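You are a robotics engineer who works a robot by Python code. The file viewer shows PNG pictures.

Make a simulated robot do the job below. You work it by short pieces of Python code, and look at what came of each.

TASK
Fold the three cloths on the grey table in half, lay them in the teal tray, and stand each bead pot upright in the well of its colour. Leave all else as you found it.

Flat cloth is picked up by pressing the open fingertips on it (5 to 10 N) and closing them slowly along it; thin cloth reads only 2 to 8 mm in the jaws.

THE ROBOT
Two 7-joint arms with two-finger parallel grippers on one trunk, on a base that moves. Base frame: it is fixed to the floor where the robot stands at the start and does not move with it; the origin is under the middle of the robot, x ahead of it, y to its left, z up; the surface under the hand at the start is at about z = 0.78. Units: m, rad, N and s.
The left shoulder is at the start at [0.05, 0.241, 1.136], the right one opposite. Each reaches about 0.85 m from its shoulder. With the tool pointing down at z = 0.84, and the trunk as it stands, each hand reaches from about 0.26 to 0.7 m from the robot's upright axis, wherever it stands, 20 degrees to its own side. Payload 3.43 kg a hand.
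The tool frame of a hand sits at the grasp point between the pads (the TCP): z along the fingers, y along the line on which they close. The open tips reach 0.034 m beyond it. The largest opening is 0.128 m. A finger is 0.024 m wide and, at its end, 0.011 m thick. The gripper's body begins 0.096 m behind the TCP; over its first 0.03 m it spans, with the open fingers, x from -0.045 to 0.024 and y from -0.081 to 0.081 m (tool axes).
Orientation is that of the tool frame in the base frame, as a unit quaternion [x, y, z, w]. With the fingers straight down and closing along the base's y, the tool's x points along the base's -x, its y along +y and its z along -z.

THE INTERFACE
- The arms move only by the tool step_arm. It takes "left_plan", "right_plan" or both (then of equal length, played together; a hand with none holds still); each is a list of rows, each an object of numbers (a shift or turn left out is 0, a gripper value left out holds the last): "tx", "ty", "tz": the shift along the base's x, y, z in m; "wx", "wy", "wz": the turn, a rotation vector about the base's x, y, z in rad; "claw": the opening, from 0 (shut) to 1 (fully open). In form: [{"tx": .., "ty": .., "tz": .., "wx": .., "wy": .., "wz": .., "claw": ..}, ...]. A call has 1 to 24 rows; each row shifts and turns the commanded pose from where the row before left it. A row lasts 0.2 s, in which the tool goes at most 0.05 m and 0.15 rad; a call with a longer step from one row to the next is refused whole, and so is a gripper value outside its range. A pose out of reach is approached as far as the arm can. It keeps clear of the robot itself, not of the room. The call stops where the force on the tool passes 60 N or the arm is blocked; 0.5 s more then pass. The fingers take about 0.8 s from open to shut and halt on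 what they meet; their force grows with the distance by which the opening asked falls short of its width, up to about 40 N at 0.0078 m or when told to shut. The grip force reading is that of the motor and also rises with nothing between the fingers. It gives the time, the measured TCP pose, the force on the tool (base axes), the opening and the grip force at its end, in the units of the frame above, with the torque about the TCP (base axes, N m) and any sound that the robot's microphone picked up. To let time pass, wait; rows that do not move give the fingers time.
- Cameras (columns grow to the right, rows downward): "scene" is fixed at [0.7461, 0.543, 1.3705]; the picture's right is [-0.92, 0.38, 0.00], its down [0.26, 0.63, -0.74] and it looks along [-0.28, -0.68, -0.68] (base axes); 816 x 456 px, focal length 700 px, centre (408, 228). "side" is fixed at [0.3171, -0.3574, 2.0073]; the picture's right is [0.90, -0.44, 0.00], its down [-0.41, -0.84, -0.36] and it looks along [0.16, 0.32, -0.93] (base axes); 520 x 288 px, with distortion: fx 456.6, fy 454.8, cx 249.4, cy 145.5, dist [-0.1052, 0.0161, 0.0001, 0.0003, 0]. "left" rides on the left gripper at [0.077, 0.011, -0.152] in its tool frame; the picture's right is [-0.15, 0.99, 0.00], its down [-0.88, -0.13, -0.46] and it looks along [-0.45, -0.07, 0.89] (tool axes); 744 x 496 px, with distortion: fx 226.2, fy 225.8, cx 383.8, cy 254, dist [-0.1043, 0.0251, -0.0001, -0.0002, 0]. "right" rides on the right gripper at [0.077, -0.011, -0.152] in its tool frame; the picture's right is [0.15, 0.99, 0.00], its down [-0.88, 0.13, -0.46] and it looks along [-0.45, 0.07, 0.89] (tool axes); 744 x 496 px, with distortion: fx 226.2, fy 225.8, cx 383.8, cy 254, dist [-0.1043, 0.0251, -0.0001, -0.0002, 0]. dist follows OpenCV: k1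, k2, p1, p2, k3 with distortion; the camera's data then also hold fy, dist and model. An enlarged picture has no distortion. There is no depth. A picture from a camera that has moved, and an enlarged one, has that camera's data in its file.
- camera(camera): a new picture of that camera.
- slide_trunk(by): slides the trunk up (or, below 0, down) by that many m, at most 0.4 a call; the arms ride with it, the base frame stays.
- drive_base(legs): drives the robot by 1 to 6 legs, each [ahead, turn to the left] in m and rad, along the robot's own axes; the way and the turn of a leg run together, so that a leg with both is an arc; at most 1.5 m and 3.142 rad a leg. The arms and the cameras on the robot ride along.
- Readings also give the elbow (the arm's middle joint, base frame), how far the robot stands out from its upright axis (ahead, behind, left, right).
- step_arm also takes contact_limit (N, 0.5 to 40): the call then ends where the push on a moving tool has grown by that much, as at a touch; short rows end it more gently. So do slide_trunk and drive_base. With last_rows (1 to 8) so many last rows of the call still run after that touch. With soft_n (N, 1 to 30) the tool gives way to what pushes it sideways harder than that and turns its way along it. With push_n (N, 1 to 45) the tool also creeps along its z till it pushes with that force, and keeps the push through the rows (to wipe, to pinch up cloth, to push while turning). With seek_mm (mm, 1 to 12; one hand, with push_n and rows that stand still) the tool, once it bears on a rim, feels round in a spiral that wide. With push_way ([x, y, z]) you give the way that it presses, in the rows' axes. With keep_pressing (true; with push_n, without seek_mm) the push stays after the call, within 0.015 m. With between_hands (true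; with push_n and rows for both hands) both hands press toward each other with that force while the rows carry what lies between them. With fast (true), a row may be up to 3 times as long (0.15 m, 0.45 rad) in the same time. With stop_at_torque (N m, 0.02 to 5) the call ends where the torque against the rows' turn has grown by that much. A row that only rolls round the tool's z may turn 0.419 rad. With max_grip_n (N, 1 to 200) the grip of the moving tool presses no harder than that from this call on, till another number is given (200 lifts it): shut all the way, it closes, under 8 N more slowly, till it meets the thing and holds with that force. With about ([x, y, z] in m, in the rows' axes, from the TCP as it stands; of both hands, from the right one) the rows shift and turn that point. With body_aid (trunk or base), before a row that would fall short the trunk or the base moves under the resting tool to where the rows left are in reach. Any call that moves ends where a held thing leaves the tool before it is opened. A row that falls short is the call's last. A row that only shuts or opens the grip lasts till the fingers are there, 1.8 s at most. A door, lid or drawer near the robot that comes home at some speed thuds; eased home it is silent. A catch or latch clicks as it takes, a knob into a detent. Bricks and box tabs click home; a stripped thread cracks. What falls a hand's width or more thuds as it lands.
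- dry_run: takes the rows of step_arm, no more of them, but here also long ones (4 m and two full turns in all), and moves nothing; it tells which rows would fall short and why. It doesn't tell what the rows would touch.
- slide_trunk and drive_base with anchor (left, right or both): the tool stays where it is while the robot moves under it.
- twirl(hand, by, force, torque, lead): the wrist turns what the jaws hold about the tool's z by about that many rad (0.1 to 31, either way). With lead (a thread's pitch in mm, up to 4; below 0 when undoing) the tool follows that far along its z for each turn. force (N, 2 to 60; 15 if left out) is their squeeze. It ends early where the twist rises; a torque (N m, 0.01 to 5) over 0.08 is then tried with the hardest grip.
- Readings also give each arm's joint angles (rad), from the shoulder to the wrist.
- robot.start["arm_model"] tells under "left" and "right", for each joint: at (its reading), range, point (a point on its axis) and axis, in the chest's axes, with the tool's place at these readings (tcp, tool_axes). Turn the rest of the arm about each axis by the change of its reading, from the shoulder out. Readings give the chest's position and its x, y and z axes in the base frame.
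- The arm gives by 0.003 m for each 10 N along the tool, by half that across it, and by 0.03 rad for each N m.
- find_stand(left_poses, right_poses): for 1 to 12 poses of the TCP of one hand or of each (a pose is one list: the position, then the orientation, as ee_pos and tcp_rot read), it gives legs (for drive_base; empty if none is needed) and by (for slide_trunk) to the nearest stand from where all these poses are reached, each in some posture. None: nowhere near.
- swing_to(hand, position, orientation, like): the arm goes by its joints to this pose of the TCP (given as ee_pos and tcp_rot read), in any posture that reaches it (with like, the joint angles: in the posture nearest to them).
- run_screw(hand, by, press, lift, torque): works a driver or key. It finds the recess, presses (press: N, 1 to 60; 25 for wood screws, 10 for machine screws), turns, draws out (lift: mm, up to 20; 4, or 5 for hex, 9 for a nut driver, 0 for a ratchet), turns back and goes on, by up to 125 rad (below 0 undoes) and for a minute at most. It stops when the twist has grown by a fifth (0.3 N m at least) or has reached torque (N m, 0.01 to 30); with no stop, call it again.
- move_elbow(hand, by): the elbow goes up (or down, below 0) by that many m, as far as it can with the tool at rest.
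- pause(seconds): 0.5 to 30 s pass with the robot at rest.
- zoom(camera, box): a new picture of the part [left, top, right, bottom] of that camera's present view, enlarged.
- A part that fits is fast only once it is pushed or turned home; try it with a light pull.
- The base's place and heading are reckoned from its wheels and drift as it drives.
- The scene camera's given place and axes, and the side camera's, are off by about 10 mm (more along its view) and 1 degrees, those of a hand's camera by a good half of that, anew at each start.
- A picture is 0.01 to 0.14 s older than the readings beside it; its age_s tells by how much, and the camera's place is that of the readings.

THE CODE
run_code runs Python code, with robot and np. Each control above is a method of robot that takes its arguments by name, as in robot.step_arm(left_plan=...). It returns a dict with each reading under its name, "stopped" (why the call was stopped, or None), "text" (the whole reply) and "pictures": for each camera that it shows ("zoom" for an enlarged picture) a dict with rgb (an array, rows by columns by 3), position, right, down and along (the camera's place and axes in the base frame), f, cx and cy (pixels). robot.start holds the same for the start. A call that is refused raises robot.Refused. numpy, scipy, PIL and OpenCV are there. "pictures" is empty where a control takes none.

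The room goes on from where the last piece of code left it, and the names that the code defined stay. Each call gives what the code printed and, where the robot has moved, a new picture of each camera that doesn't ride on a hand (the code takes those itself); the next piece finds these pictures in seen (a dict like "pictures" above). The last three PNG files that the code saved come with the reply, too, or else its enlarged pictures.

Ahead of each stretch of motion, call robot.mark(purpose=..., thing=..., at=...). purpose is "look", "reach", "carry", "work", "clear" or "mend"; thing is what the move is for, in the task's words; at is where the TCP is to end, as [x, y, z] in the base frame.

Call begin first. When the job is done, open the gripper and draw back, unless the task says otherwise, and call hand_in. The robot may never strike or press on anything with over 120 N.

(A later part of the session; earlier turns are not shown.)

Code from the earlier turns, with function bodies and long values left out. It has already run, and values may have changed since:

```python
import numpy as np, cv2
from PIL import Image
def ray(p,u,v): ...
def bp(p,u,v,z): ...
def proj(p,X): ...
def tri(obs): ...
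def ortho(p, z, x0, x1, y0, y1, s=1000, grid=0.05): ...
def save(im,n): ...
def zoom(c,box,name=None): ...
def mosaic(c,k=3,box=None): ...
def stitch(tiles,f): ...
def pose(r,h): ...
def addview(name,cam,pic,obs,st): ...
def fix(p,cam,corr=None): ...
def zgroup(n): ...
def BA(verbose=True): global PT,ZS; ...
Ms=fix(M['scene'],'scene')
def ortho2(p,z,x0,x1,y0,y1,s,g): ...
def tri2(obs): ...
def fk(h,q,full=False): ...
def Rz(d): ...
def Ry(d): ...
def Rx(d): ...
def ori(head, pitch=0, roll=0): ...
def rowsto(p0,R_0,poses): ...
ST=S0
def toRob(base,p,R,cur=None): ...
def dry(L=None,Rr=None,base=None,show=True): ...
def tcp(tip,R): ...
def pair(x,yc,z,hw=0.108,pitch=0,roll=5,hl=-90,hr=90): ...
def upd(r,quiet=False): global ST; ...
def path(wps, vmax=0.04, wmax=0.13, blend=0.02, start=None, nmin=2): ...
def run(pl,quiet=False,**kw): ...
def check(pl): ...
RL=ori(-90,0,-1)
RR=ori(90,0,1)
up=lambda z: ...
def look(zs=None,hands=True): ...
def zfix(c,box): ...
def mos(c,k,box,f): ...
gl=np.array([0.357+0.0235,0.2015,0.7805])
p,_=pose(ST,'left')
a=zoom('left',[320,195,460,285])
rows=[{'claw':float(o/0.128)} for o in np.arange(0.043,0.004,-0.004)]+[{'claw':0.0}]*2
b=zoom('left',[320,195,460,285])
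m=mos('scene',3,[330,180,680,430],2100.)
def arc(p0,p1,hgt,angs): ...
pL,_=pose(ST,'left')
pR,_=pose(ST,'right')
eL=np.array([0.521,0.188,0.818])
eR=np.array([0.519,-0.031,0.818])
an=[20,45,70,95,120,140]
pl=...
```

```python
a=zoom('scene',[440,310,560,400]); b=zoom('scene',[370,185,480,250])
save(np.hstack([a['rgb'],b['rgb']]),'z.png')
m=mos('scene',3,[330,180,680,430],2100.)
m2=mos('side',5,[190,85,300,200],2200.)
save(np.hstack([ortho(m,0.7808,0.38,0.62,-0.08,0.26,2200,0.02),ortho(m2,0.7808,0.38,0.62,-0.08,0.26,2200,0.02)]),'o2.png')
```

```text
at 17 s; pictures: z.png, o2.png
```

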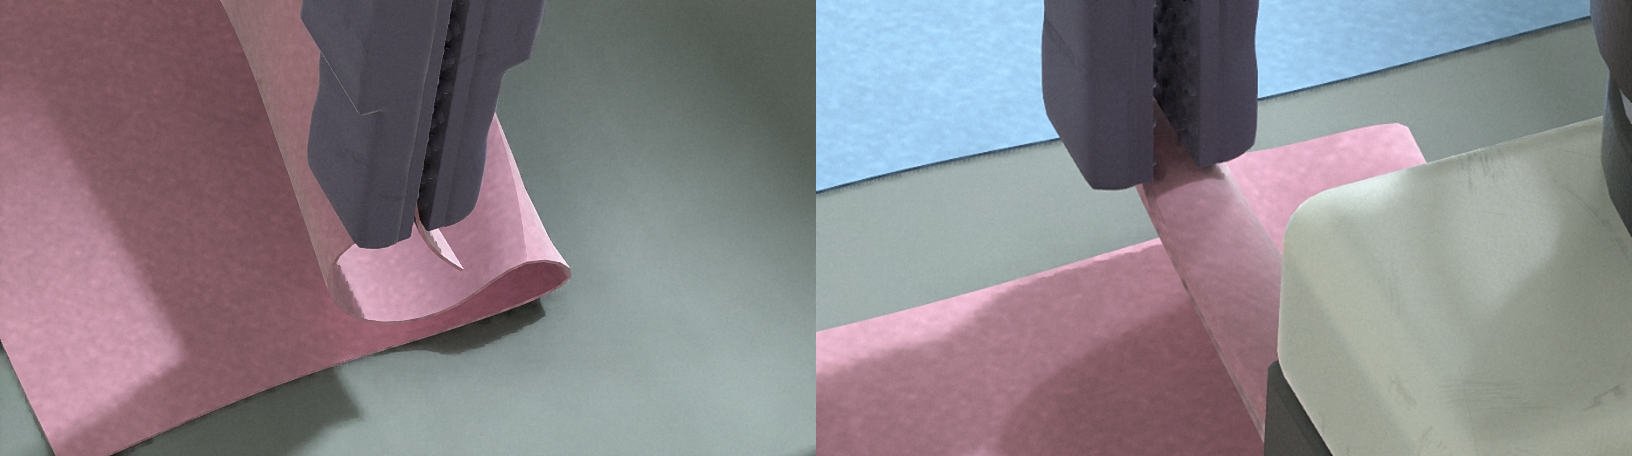

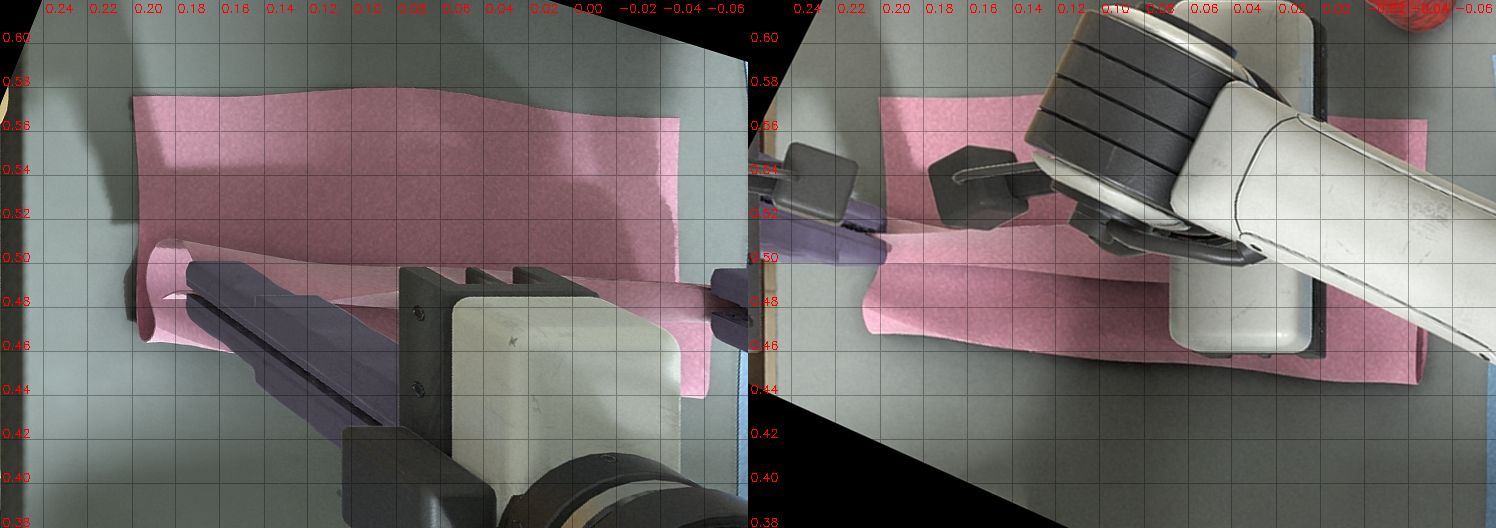

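```python
A=fix(a,'scene')
def bpy(p,u,v,y):
    d=ray(p,u,v); o=np.array(p['position']); return o+d*(y-o[1])/d[1]
print(bp(A,100,456,0.781).round(4),bp(A,380,355,0.781).round(4))
for y in (0.197,0.2,0.203):
    C=np.array([bpy(A,u,v,y) for u,v in [(100,456),(380,355),(480,322),(540,298),(565,282),(570,270),(558,262),(540,261),(500,278),(460,305),(420,318),(380,321),(350,308),(335,275),(340,255),(355,245)]])
    print(y,C[:,[0,2]].round(3).tolist(),np.cumsum(np.linalg.norm(np.diff(C,axis=0),axis=1)).round(3))
    print([bpy(A,u,v,y).round(3) for u,v in[(418,215),(435,255),(463,269)]])
```

```text
[0.5687 0.1988 0.781 ] [0.5088 0.1981 0.781 ]
0.197 [[0.568, 0.778], [0.508, 0.779], [0.486, 0.778], [0.473, 0.779], [0.467, 0.782], [0.467, 0.786], [0.47, 0.79], [0.474, 0.793], [0.483, 0.791], [0.491, 0.787], [0.5, 0.787], [0.509, 0.791], [0.516, 0.799], [0.521, 0.812], [0.52, 0.818], [0.517, 0.819]] [0.06  0.082 0.095 0.101 0.105 0.11  0.115 0.124 0.133 0.142 0.152 0.163
 0.176 0.182 0.186]
[array([0.504, 0.197, 0.822]), array([0.499, 0.197, 0.807]), array([0.492, 0.197, 0.799])]
0.2 [[0.569, 0.783], [0.51, 0.784], [0.488, 0.783], [0.475, 0.785], [0.47, 0.787], [0.469, 0.791], [0.472, 0.795], [0.477, 0.798], [0.485, 0.797], [0.494, 0.792], [0.502, 0.792], [0.511, 0.796], [0.518, 0.804], [0.523, 0.817], [0.522, 0.823], [0.519, 0.824]] [0.059 0.081 0.094 0.1   0.104 0.109 0.114 0.123 0.132 0.141 0.151 0.161
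 0.175 0.181 0.184]
[array([0.506, 0.2  , 0.827]), array([0.501, 0.2  , 0.812]), array([0.494, 0.2  , 0.804])]
0.203 [[0.571, 0.788], [0.512, 0.789], [0.49, 0.789], [0.477, 0.79], [0.472, 0.792], [0.472, 0.796], [0.475, 0.8], [0.479, 0.803], [0.488, 0.802], [0.496, 0.797], [0.504, 0.797], [0.513, 0.801], [0.52, 0.809], [0.525, 0.822], [0.524, 0.827], [0.521, 0.829]] [0.059 0.08  0.094 0.099 0.103 0.108 0.113 0.122 0.131 0.14  0.149 0.16
 0.173 0.179 0.183]
[array([0.508, 0.203, 0.832]), array([0.503, 0.203, 0.817]), array([0.496, 0.203, 0.809])]
at 17 s; pictures: none, as the robot has not moved
```

```python
Z0=0.8155
robot.mark(purpose='mend',thing='pink cloth',at=[0.492,0.188,Z0+0.014])
Lw=[(0.47,0.188,0.056),(0.42,0.187,0.054),(0.455,0.187,0.042),(0.48,0.188,0.027),(0.492,0.188,0.014)]
Rw=[(0.485,-0.031,0.05),(0.455,-0.03,0.056),(0.48,-0.031,0.048),(0.503,-0.031,0.03),(0.514,-0.031,0.014)]
pl=path({'left':[((x,y,Z0+z),RL) for x,y,z in Lw],'right':[((x,y,Z0+z),RR) for x,y,z in Rw]},vmax=0.016,blend=0.0)
r=run(pl)
def ends():
    a=zoom('scene',[440,320,560,410]); b=zoom('scene',[370,195,480,260])
    save(np.hstack([a['rgb'],b['rgb']]),'z.png'); return fix(a,'scene')
A=ends()
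m=mos('scene',3,[330,180,680,430],2100.)
m2=mos('side',5,[190,85,300,200],2200.)
save(np.hstack([ortho(m,0.7808,0.38,0.62,-0.08,0.26,2200,0.02),ortho(m2,0.7808,0.38,0.62,-0.08,0.26,2200,0.02)]),'o2.png')
```

```text
stopped: None t 20.5 base [0.002, -0.0046, -0.0]
left [0.4916, 0.1886, 0.8291] F [0.5, -1.3, 0.1] open 0.002 g 40.3 q [1.518, 0.681, -1.723, 1.616, -1.604, 1.374, -0.628]
right [0.5142, -0.0301, 0.8294] F [0.0, 1.3, 1.5] open 0.0065 g 33.2 q [1.552, 0.201, -1.777, 1.283, -1.524, 1.347, -0.494]
  * left joints allow a turn about the tool's z of : [2.269, -3.491]
  * right joints allow a turn about the tool's z of : [3.491, -2.443]
at 20 s; pictures: scene, side, z.png, o2.png
```

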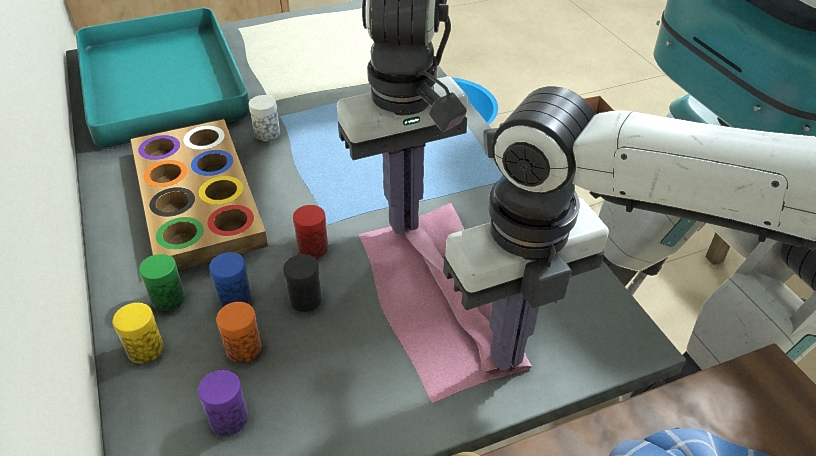

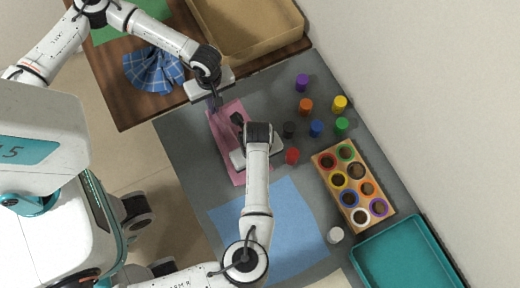

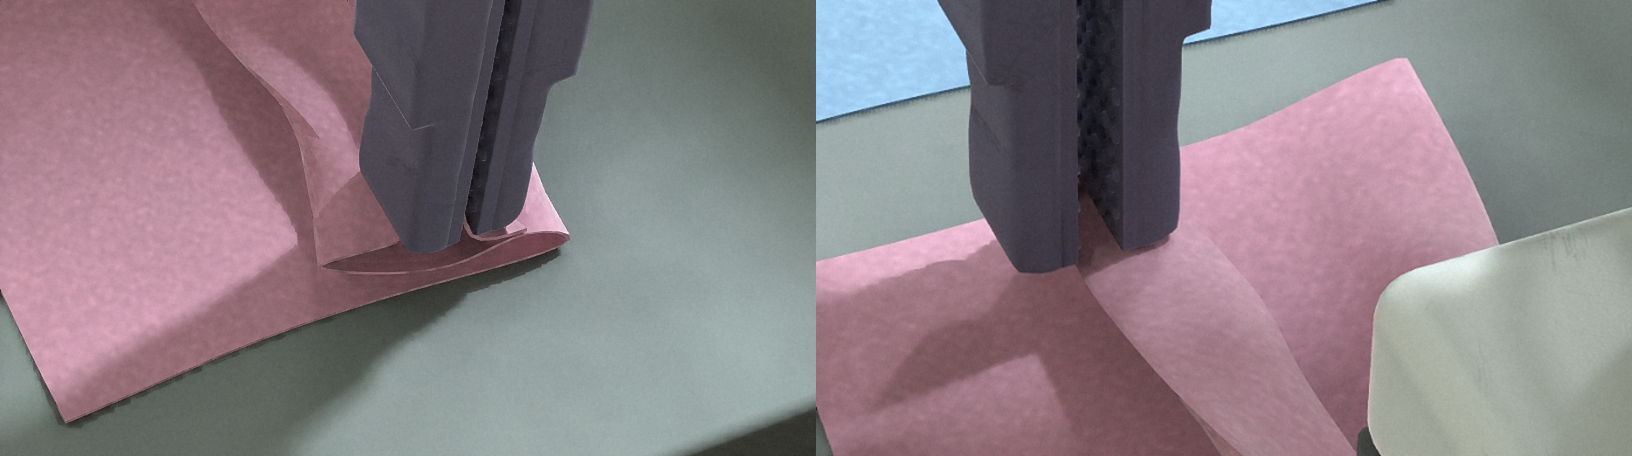

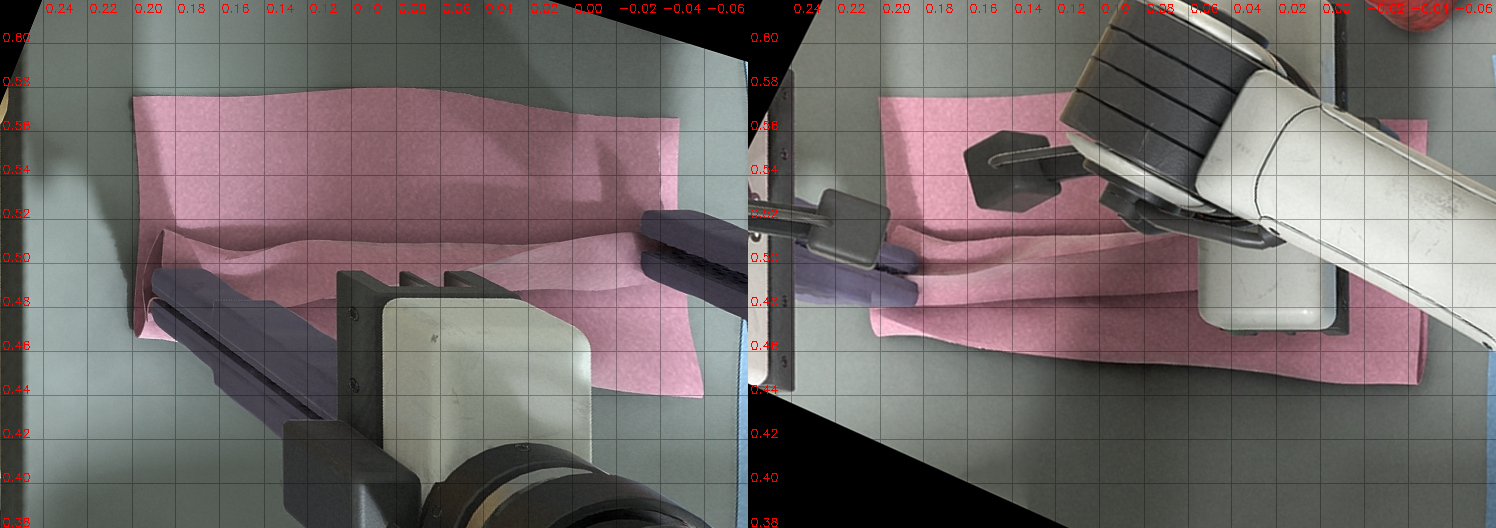

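```python
robot.mark(purpose='work',thing='pink cloth',at=[0.535,0.188,Z0+0.016])
Lw=[(0.505,0.188,0.028),(0.522,0.188,0.028),(0.535,0.188,0.016)]
Rw=[(0.516,-0.031,0.016),(0.519,-0.031,0.016),(0.522,-0.031,0.016)]
pl=path({'left':[((x,y,Z0+z),RL) for x,y,z in Lw],'right':[((x,y,Z0+z),RR) for x,y,z in Rw]},vmax=0.014,blend=0.0)
r=run(pl)
A=ends()
def pinkview():
    m=mos('scene',3,[330,180,680,430],2100.)
    m2=mos('side',5,[190,85,300,200],2200.)
    save(np.hstack([ortho(m,0.7808,0.38,0.62,-0.08,0.26,2200,0.02),ortho(m2,0.7808,0.38,0.62,-0.08,0.26,2200,0.02)]),'o2.png')
pinkview()
```

```text
stopped: None t 22.2 base [0.002, -0.0046, -0.0]
left [0.5349, 0.1878, 0.831] F [0.3, -1.1, 0.4] open 0.002 g 40.0 q [1.531, 0.583, -1.731, 1.408, -1.566, 1.368, -0.75]
right [0.5219, -0.0317, 0.8312] F [0.0, 1.5, -1.4] open 0.0065 g 33.5 q [1.56, 0.19, -1.787, 1.246, -1.504, 1.344, -0.522]
  * left joints allow a turn about the tool's z of : [2.094, -3.665]
  * right joints allow a turn about the tool's z of : [3.491, -2.443]
at 22 s; pictures: scene, side, z.png, o2.png
```

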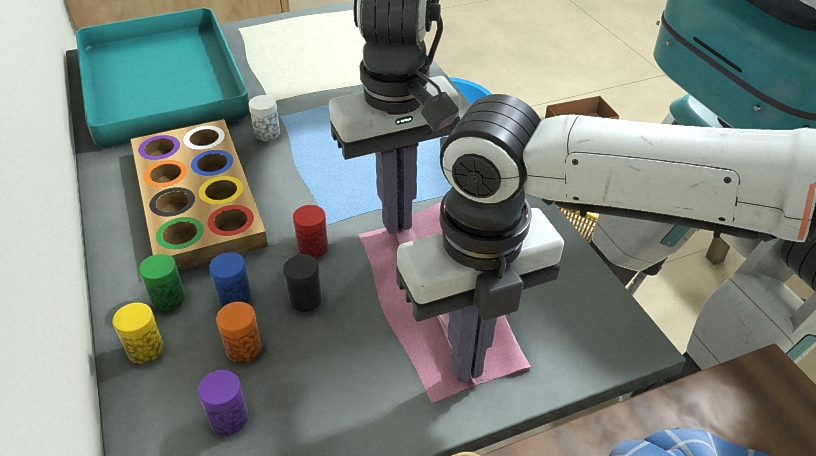

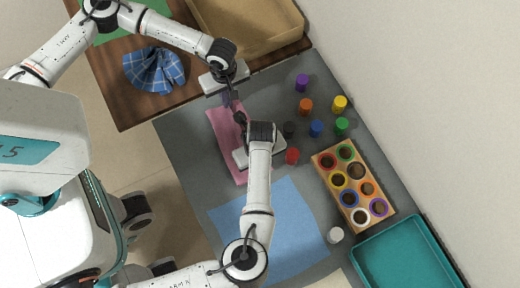

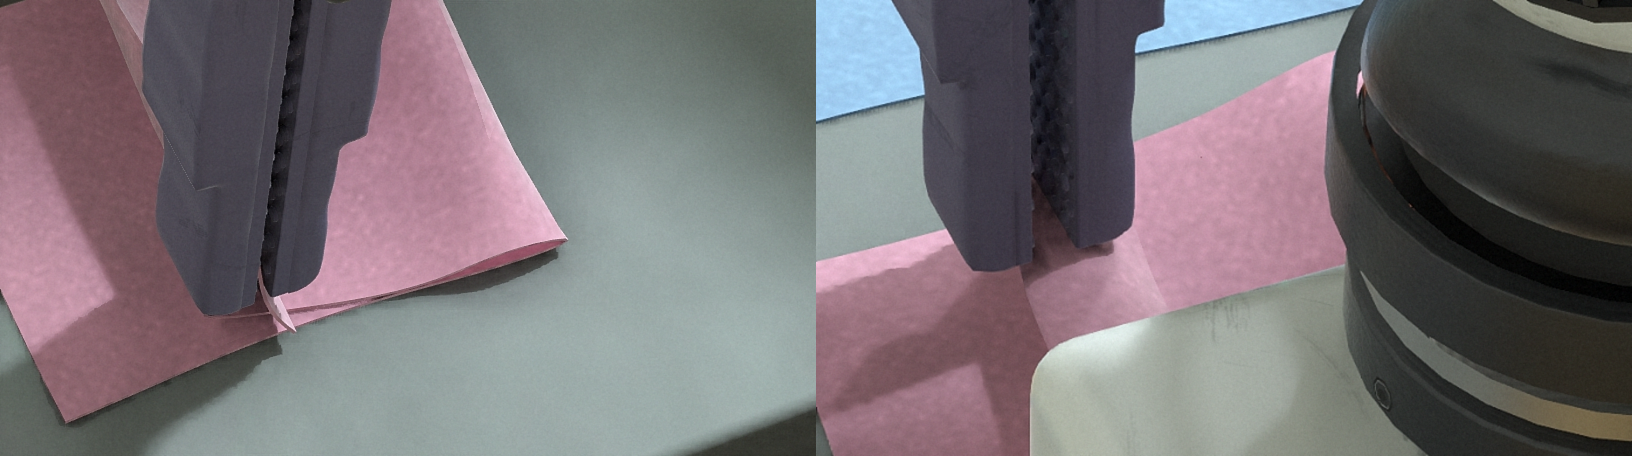

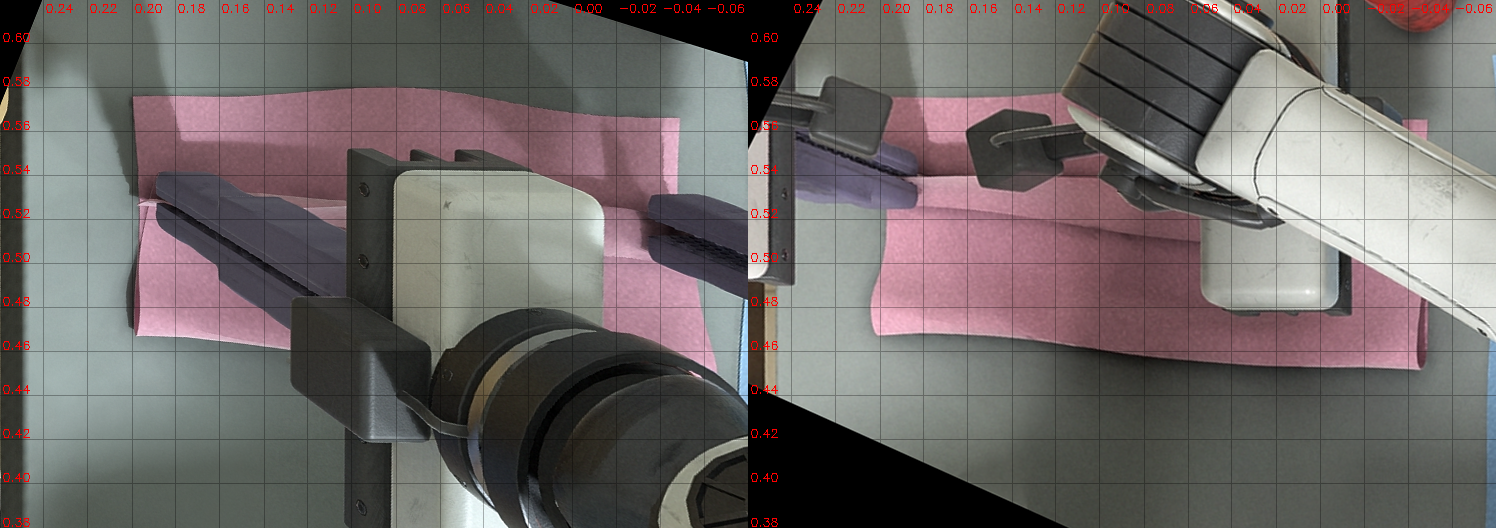

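```python
robot.mark(purpose='clear',thing='pink cloth',at=[0.575,0.188,Z0+0.06])
r=run({'left':[{'claw':0.02/0.128}],'right':[{'claw':0.02/0.128}]},quiet=True)
A=ends(); Image.open('z.png').save('z0.png')
pl=path({'left':[((0.55,0.188,Z0+0.009),RL),((0.59,0.188,Z0+0.009),RL),((0.585,0.19,Z0+0.06),RL)],
         'right':[((0.535,-0.031,Z0+0.009),RR),((0.571,-0.031,Z0+0.009),RR),((0.56,-0.035,Z0+0.06),RR)]},vmax=0.02,blend=0.0)
if check(pl): r=run(pl)
A=ends(); pinkview()
```

```text
7 rows: every row is in reach
stopped: None t 24.9 base [0.002, -0.0046, -0.0]
left [0.5854, 0.1899, 0.8759] F [1.1, -0.5, -0.6] open 0.02 g 0.1 q [1.581, 0.468, -1.677, 1.127, -1.501, 1.464, -0.911]
right [0.5597, -0.035, 0.8757] F [-0.7, 1.1, -1.1] open 0.0194 g 0.2 q [1.609, 0.131, -1.735, 1.049, -1.45, 1.436, -0.665]
  * left joints allow a turn about the tool's z of : [2.094, -3.84]
  * right joints allow a turn about the tool's z of : [3.665, -2.269]
at 25 s; pictures: scene, side, z0.png, z.png, o2.png
```

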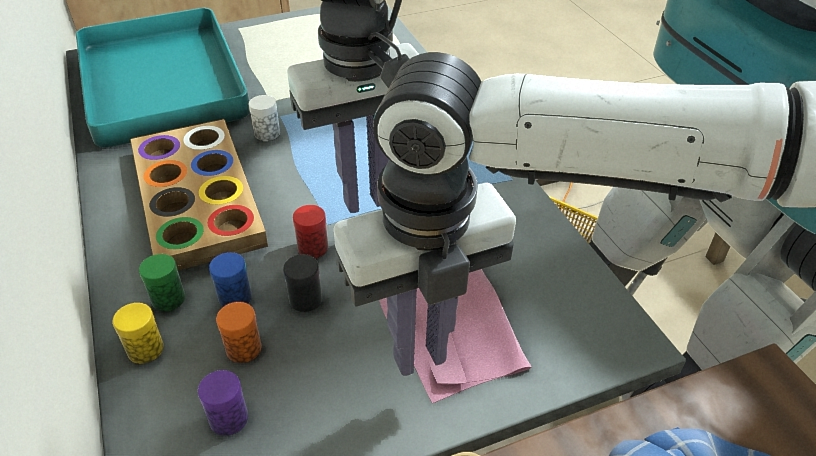

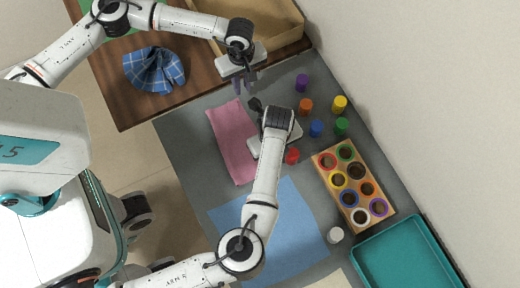

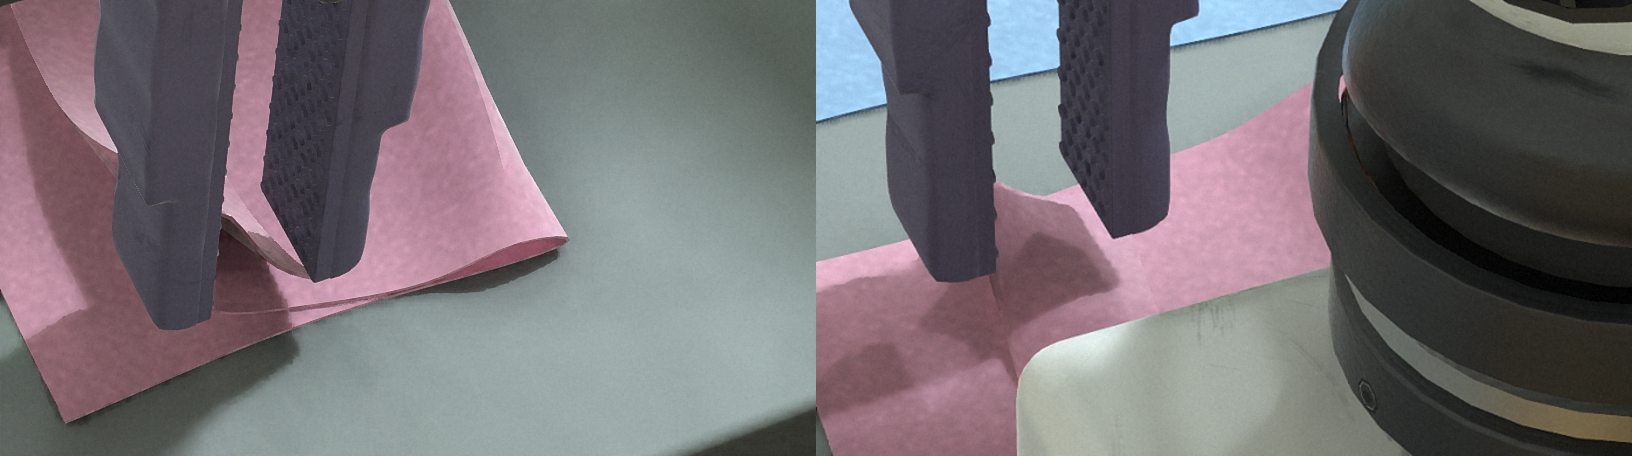

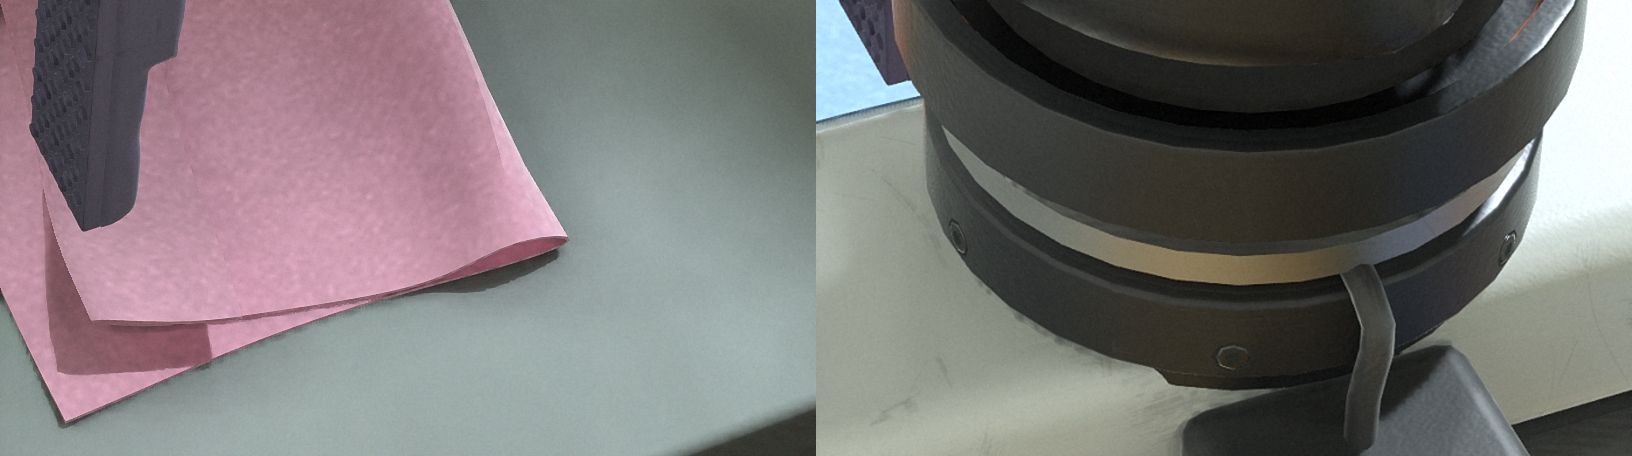

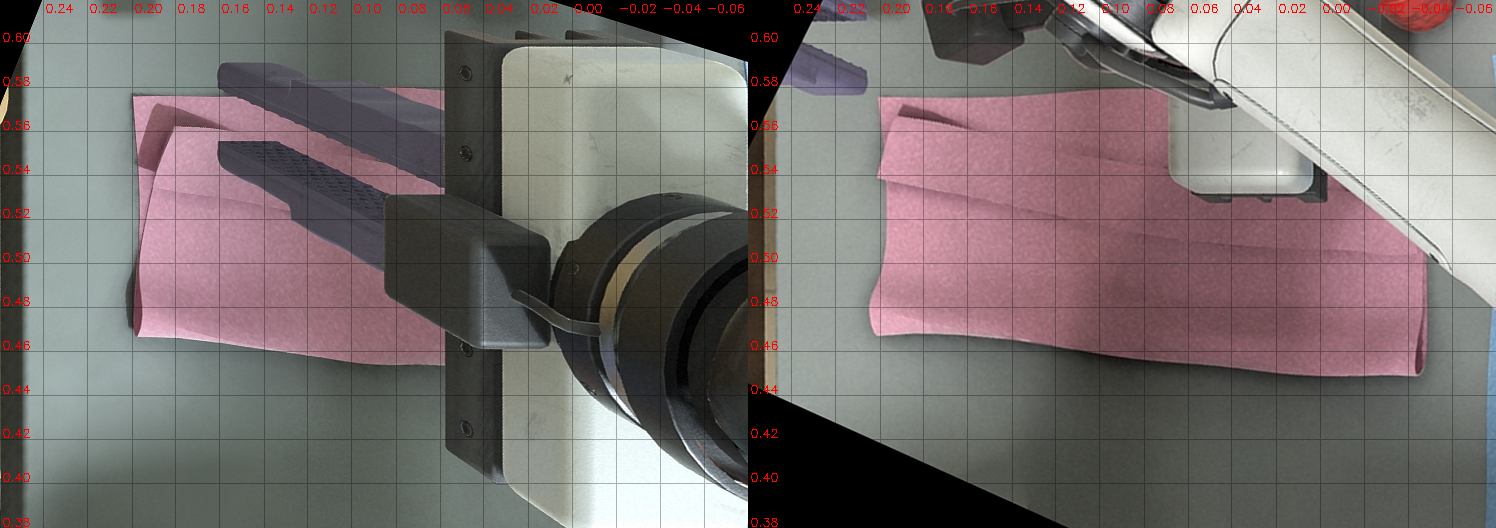

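```python
a=mos('left',3,[300,0,620,300],680.); b=mos('right',3,[170,0,460,300],680.)
save(np.hstack([ortho(a,0.783,0.42,0.62,-0.08,0.24,2500,0.02),ortho(b,0.783,0.42,0.62,-0.08,0.24,2500,0.02)]),'o1.png')
c=zoom('side',[200,95,260,130]); d=zoom('side',[220,150,280,190])
save(cv2.resize(np.hstack([c['rgb'][:285],d['rgb'][:285]]),None,fx=1.5,fy=1.5),'o2.png')
zoom('scene',[420,340,540,410],'z.png');
```

```text
at 25 s; pictures: o1.png, o2.png, z.png
```

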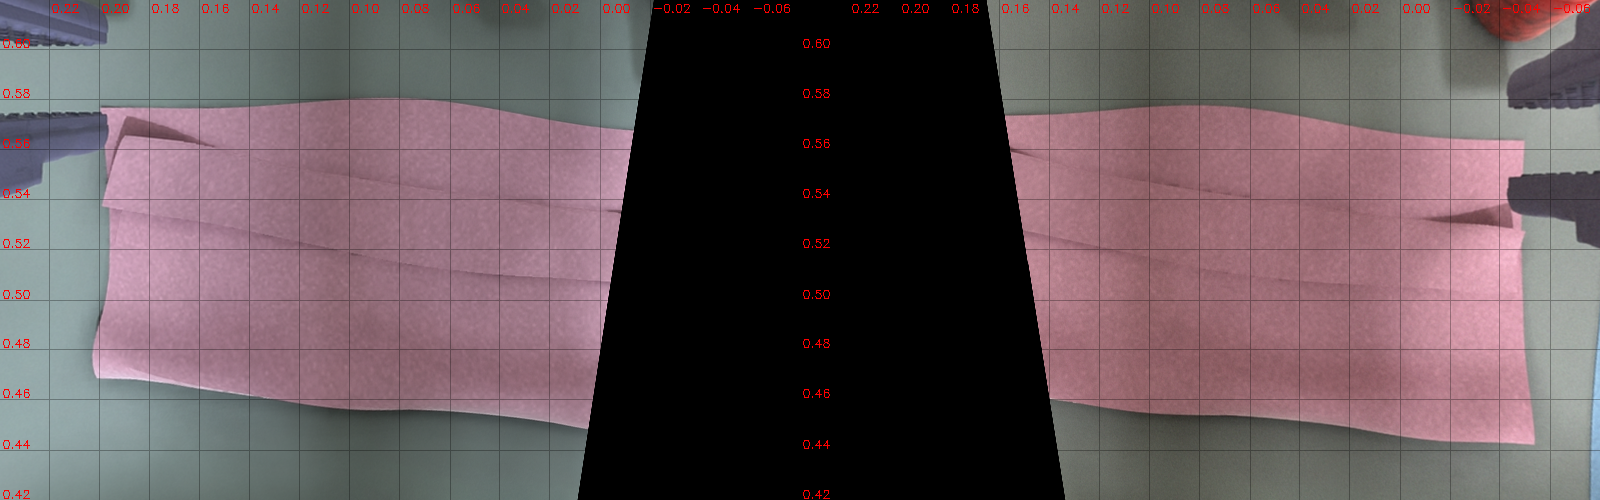

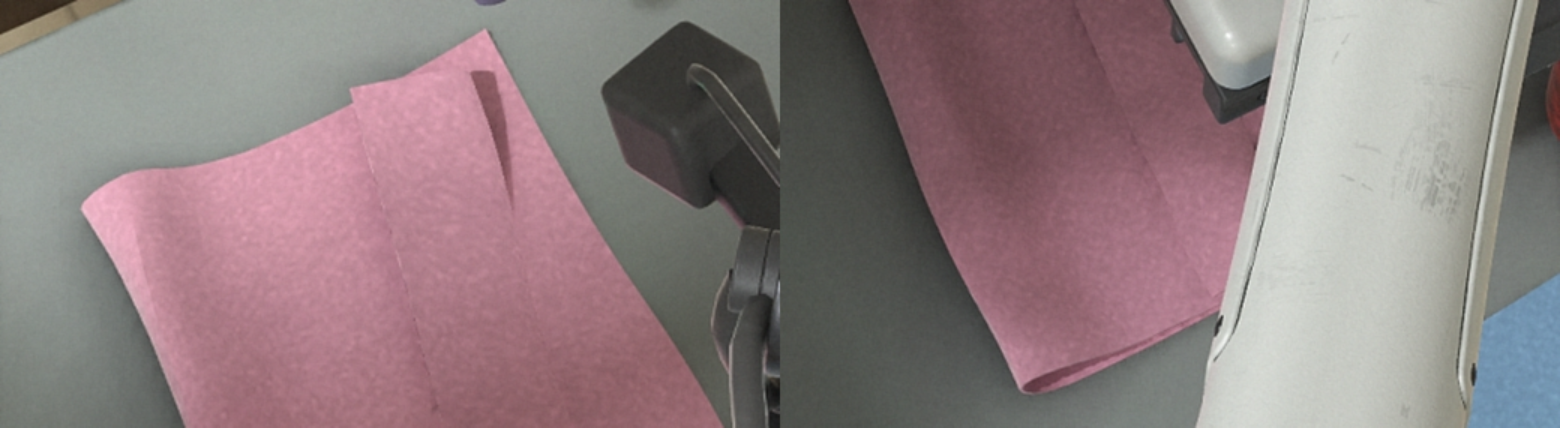

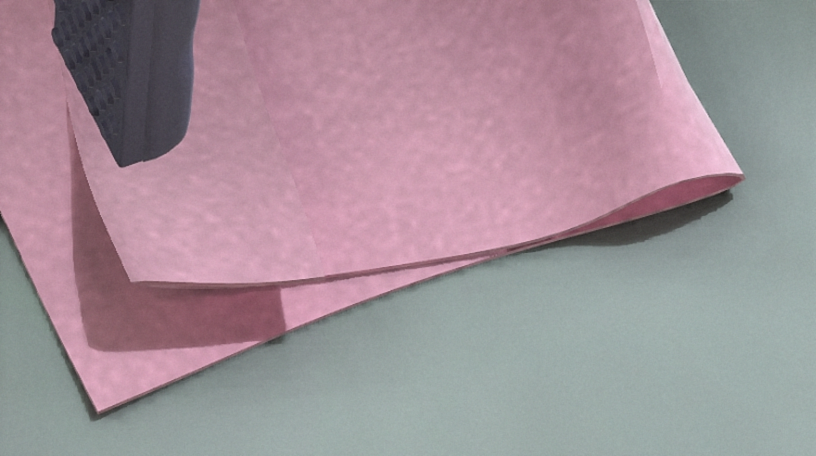

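```python
def pr(x,yc,z,pitch=0,hw=0.11): return pair(x,yc,z,hw=hw,pitch=pitch,roll=1)
seqs={
 'blue':[pr(0.468,-0.2,0.86),pr(0.468,-0.2,0.78),pr(0.57,-0.2,0.92,10),pr(0.455,-0.2,0.79,5)],
 'cream':[pr(0.5,-0.2,0.88),pr(0.468,-0.49,0.86),pr(0.468,-0.49,0.78),pr(0.57,-0.49,0.92,15),pr(0.455,-0.49,0.79,10)],
 'tray':[pr(0.5,-0.2,0.88),pr(0.55,-0.485,0.96,15),pr(0.8,-0.485,0.96,40),pr(0.8,-0.485,0.91,40),pr(0.695,-0.485,0.795,20)],
 'pink':[pr(0.47,0.08,0.86),pr(0.47,0.08,0.78),pr(0.5,0.08,0.93),pr(0.52,-0.2,0.93,5)]}
import re
for base in [(0.12,-0.14,-15),(0.12,-0.14,-25),(0.15,-0.14,-15),(0.15,-0.14,-22),(0.15,-0.18,-10),(0.15,-0.18,-18),(0.12,-0.18,-15),(0.12,-0.18,-22)]:
    print('==',base)
    for n,W in seqs.items():
        t=dry([w[0] for w in W],[w[1] for w in W],base=base,show=False)['text']
        if not t.startswith('every'): print('   ',n,[re.sub(r'; (no clear|another|it does).*','',l)[:170] for l in t.split('\n')])
```

```text
== (0.12, -0.14, -15)
    tray ["left hand would fall short: row 3, 4, 5 (row 3: the arm would meet the robot's body; short by 0.042 m and 0.07 rad"]
    pink ["right hand would fall short: row 1, 2, 3 (row 1: the arm would meet the robot's body; short by 0.028 m and 0.017 rad"]
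== (0.12, -0.14, -25)
    pink ["right hand would fall short: row 1, 2, 3, 4 (row 1: the arm would meet the robot's body; short by 0.1 m and 0.105 rad"]
== (0.15, -0.14, -15)
    pink ["right hand would fall short: row 1, 2, 3 (row 1: the arm would meet the robot's body; short by 0.02 m and 0.017 rad"]
== (0.15, -0.14, -22)
    pink ['left hand would fall short: row 1, 4 (row 1: joint 4 at its end (1 is at the shoulder); short by 0.024 m and 0.017 rad', "right hand would fall short: row 1, 2, 3, 4 (row 1: the arm would meet the robot's body; short by 0.069 m and 0.07 rad"]
== (0.15, -0.18, -10)
    pink ["right hand would fall short: row 1, 2, 3 (row 1: the arm would meet the robot's body; short by 0.04 m and 0.017 rad"]
== (0.15, -0.18, -18)
    blue ['left hand would fall short: row 4 (row 4: joint 4 at its end (1 is at the shoulder); short by 0.041 m and 0.017 rad; the last pose is in reach with the trunk moved by 0.0']
    pink ["right hand would fall short: row 1, 2, 3, 4 (row 1: the arm would meet the robot's body; short by 0.095 m and 0.087 rad"]
== (0.12, -0.18, -15)
    pink ["right hand would fall short: row 1, 2, 3, 4 (row 1: the arm would meet the robot's body; short by 0.08 m and 0.07 rad"]
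== (0.12, -0.18, -22)
    blue ['left hand would fall short: row 4 (row 4: joint 4 at its end (1 is at the shoulder); short by 0.01 m and 0.0 rad; the last pose is in reach with the trunk moved by 0.05 m']
    pink ["right hand would fall short: row 1, 2, 3, 4 (row 1: the arm would meet the robot's body; short by 0.128 m and 0.105 rad"]
at 25 s; pictures: scene, side
```

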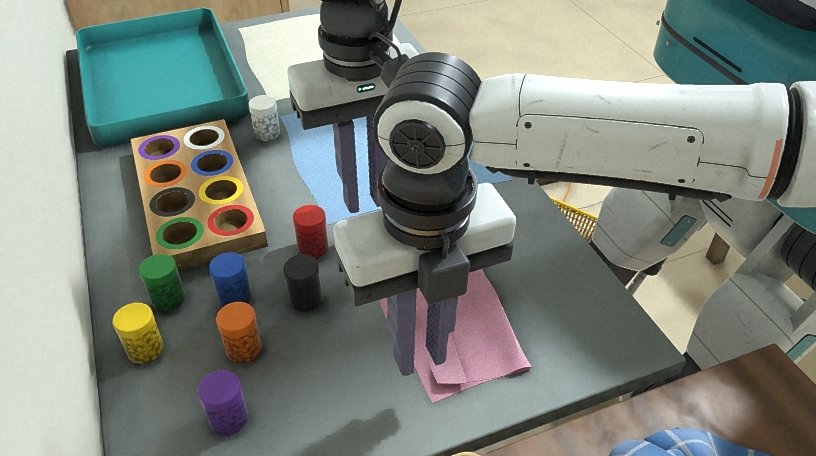

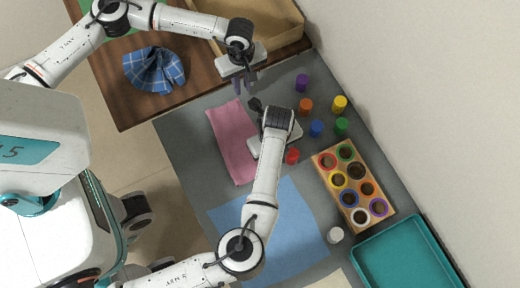

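```python
def testbase(base,seqs):
    out=[]
    for n,W in seqs.items():
        t=dry([w[0] for w in W],[w[1] for w in W],base=base,show=False)['text']
        if not t.startswith('every'): out.append((n,[(l[:5],re.search(r'row ([\d, ]+)',l).group(1),re.search(r'\(row \d+: (.{0,30})',l).group(1),re.search(r'short by ([\d.]+)',l).group(1)) for l in t.split('\n')]))
    print(base,out)
for base in [(0.15,-0.14,-11),(0.15,-0.14,-8),(0.17,-0.14,-11),(0.17,-0.12,-12),(0.17,-0.10,-15),(0.15,-0.11,-15),(0.17,-0.16,-6),(0.17,-0.14,-7),(0.15,-0.17,-6),(0.13,-0.14,0),(0.13,-0.14,-20)]:
    testbase(base,seqs)
```

```text
(0.15, -0.14, -11) [('cream', [('left ', '2, 3, 4, 5 ', "the arm would meet the robot's", '0.005')]), ('tray', [('left ', '2, 3, 4, 5 ', "the arm would meet the robot's", '0.003')])]
(0.15, -0.14, -8) [('cream', [('left ', '2, 3, 4, 5 ', "the arm would meet the robot's", '0.023')]), ('tray', [('left ', '2, 3, 4, 5 ', "the arm would meet the robot's", '0.022')])]
(0.17, -0.14, -11) [('cream', [('left ', '2, 3, 4, 5 ', "the arm would meet the robot's", '0.008')]), ('tray', [('left ', '2, 3, 4, 5 ', "the arm would meet the robot's", '0.005')])]
(0.17, -0.12, -12) [('cream', [('left ', '2, 3, 4, 5 ', "the arm would meet the robot's", '0.021')]), ('tray', [('left ', '2, 3, 4, 5 ', "the arm would meet the robot's", '0.02')]), ('pink', [('left ', '1, 2 ', 'joint 4 at its end (1 is at th', '0.013')])]
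(0.17, -0.1, -15) [('cream', [('left ', '2, 3, 4, 5 ', "the arm would meet the robot's", '0.023')]), ('tray', [('left ', '2, 3, 4, 5 ', "the arm would meet the robot's", '0.022')]), ('pink', [('left ', '1, 2, 3 ', 'joint 4 at its end (1 is at th', '0.041')])]
(0.15, -0.11, -15) [('cream', [('left ', '2, 3, 4, 5 ', "the arm would meet the robot's", '0.011')]), ('tray', [('left ', '2, 3, 4, 5 ', "the arm would meet the robot's", '0.009')])]
(0.17, -0.16, -6) [('cream', [('left ', '2, 3, 4, 5 ', "the arm would meet the robot's", '0.017')]), ('tray', [('left ', '2, 3, 4, 5 ', "the arm would meet the robot's", '0.014')])]
(0.17, -0.14, -7) [('cream', [('left ', '2, 3, 4, 5 ', "the arm would meet the robot's", '0.032')]), ('tray', [('left ', '2, 3, 4, 5 ', "the arm would meet the robot's", '0.03')])]
(0.15, -0.17, -6) [('cream', [('left ', '2, 3, 4, 5 ', "the arm would meet the robot's", '0.005')]), ('tray', [('left ', '2, 3, 4, 5 ', "the arm would meet the robot's", '0.003')])]
(0.13, -0.14, 0) [('cream', [('left ', '2, 3, 4, 5 ', "the arm would meet the robot's", '0.07')]), ('tray', [('left ', '2, 3, 4, 5 ', "the arm would meet the robot's", '0.07')])]
(0.13, -0.14, -20) [('pink', [('right', '1, 2, 3, 4 ', "the arm would meet the robot's", '0.062')])]
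at 25 s; pictures: scene, side
```

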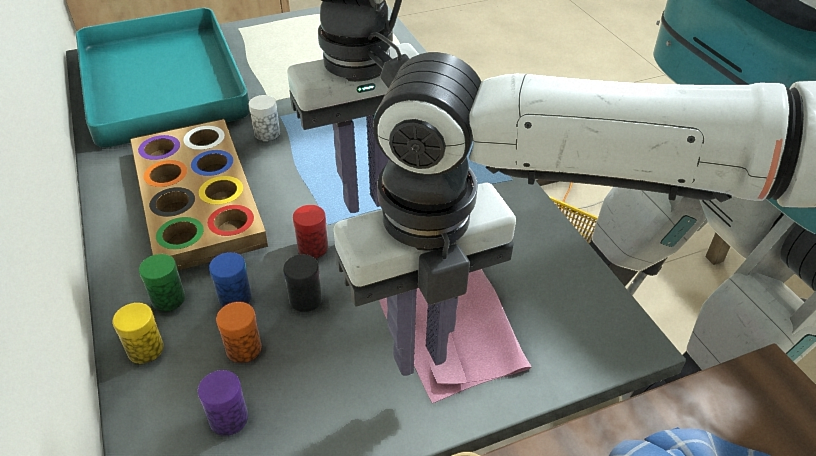

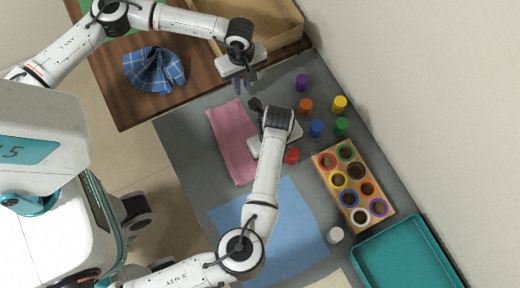

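```python
def pr2(x,yc,z,pitch=0,rl=1,rr=1,hw=0.11):
    RL=ori(-90,pitch,-rl);RR=ori(90,pitch,rr)
    return (tcp([x,yc+hw,z],RL),RL),(tcp([x,yc-hw,z],RR),RR)
for base in [(0.15,-0.14,-15),(0.15,-0.145,-16),(0.15,-0.145,-8)]:
  for rr in (1,5,8):
    testbase(base,{'pink%d'%rr:[pr2(0.46,0.075,0.86,rr=rr),pr2(0.46,0.075,0.78,rr=rr),pr2(0.5,0.05,0.93,rr=rr),pr(0.52,-0.2,0.93,5)]})
Rn=fix(stitch(mosaic('right',2,[0,0,372,496]),350.),'right'); save(Rn['rgb'],'o1.png')
print(bp(Ms,2150,780,0))
```

```text
(0.15, -0.14, -15) [('pink1', [('right', '1, 2, 3 ', "the arm would meet the robot's", '0.014')])]
(0.15, -0.14, -15) []
(0.15, -0.14, -15) []
(0.15, -0.145, -16) [('pink1', [('right', '1, 2, 3 ', "the arm would meet the robot's", '0.028')])]
(0.15, -0.145, -16) [('pink5', [('right', '2 ', "the arm would meet the robot's", '0.02')])]
(0.15, -0.145, -16) []
(0.15, -0.145, -8) []
(0.15, -0.145, -8) []
(0.15, -0.145, -8) []
[-0.53438632 -0.3784102   0.        ]
at 25 s; pictures: scene, side, o1.png
```

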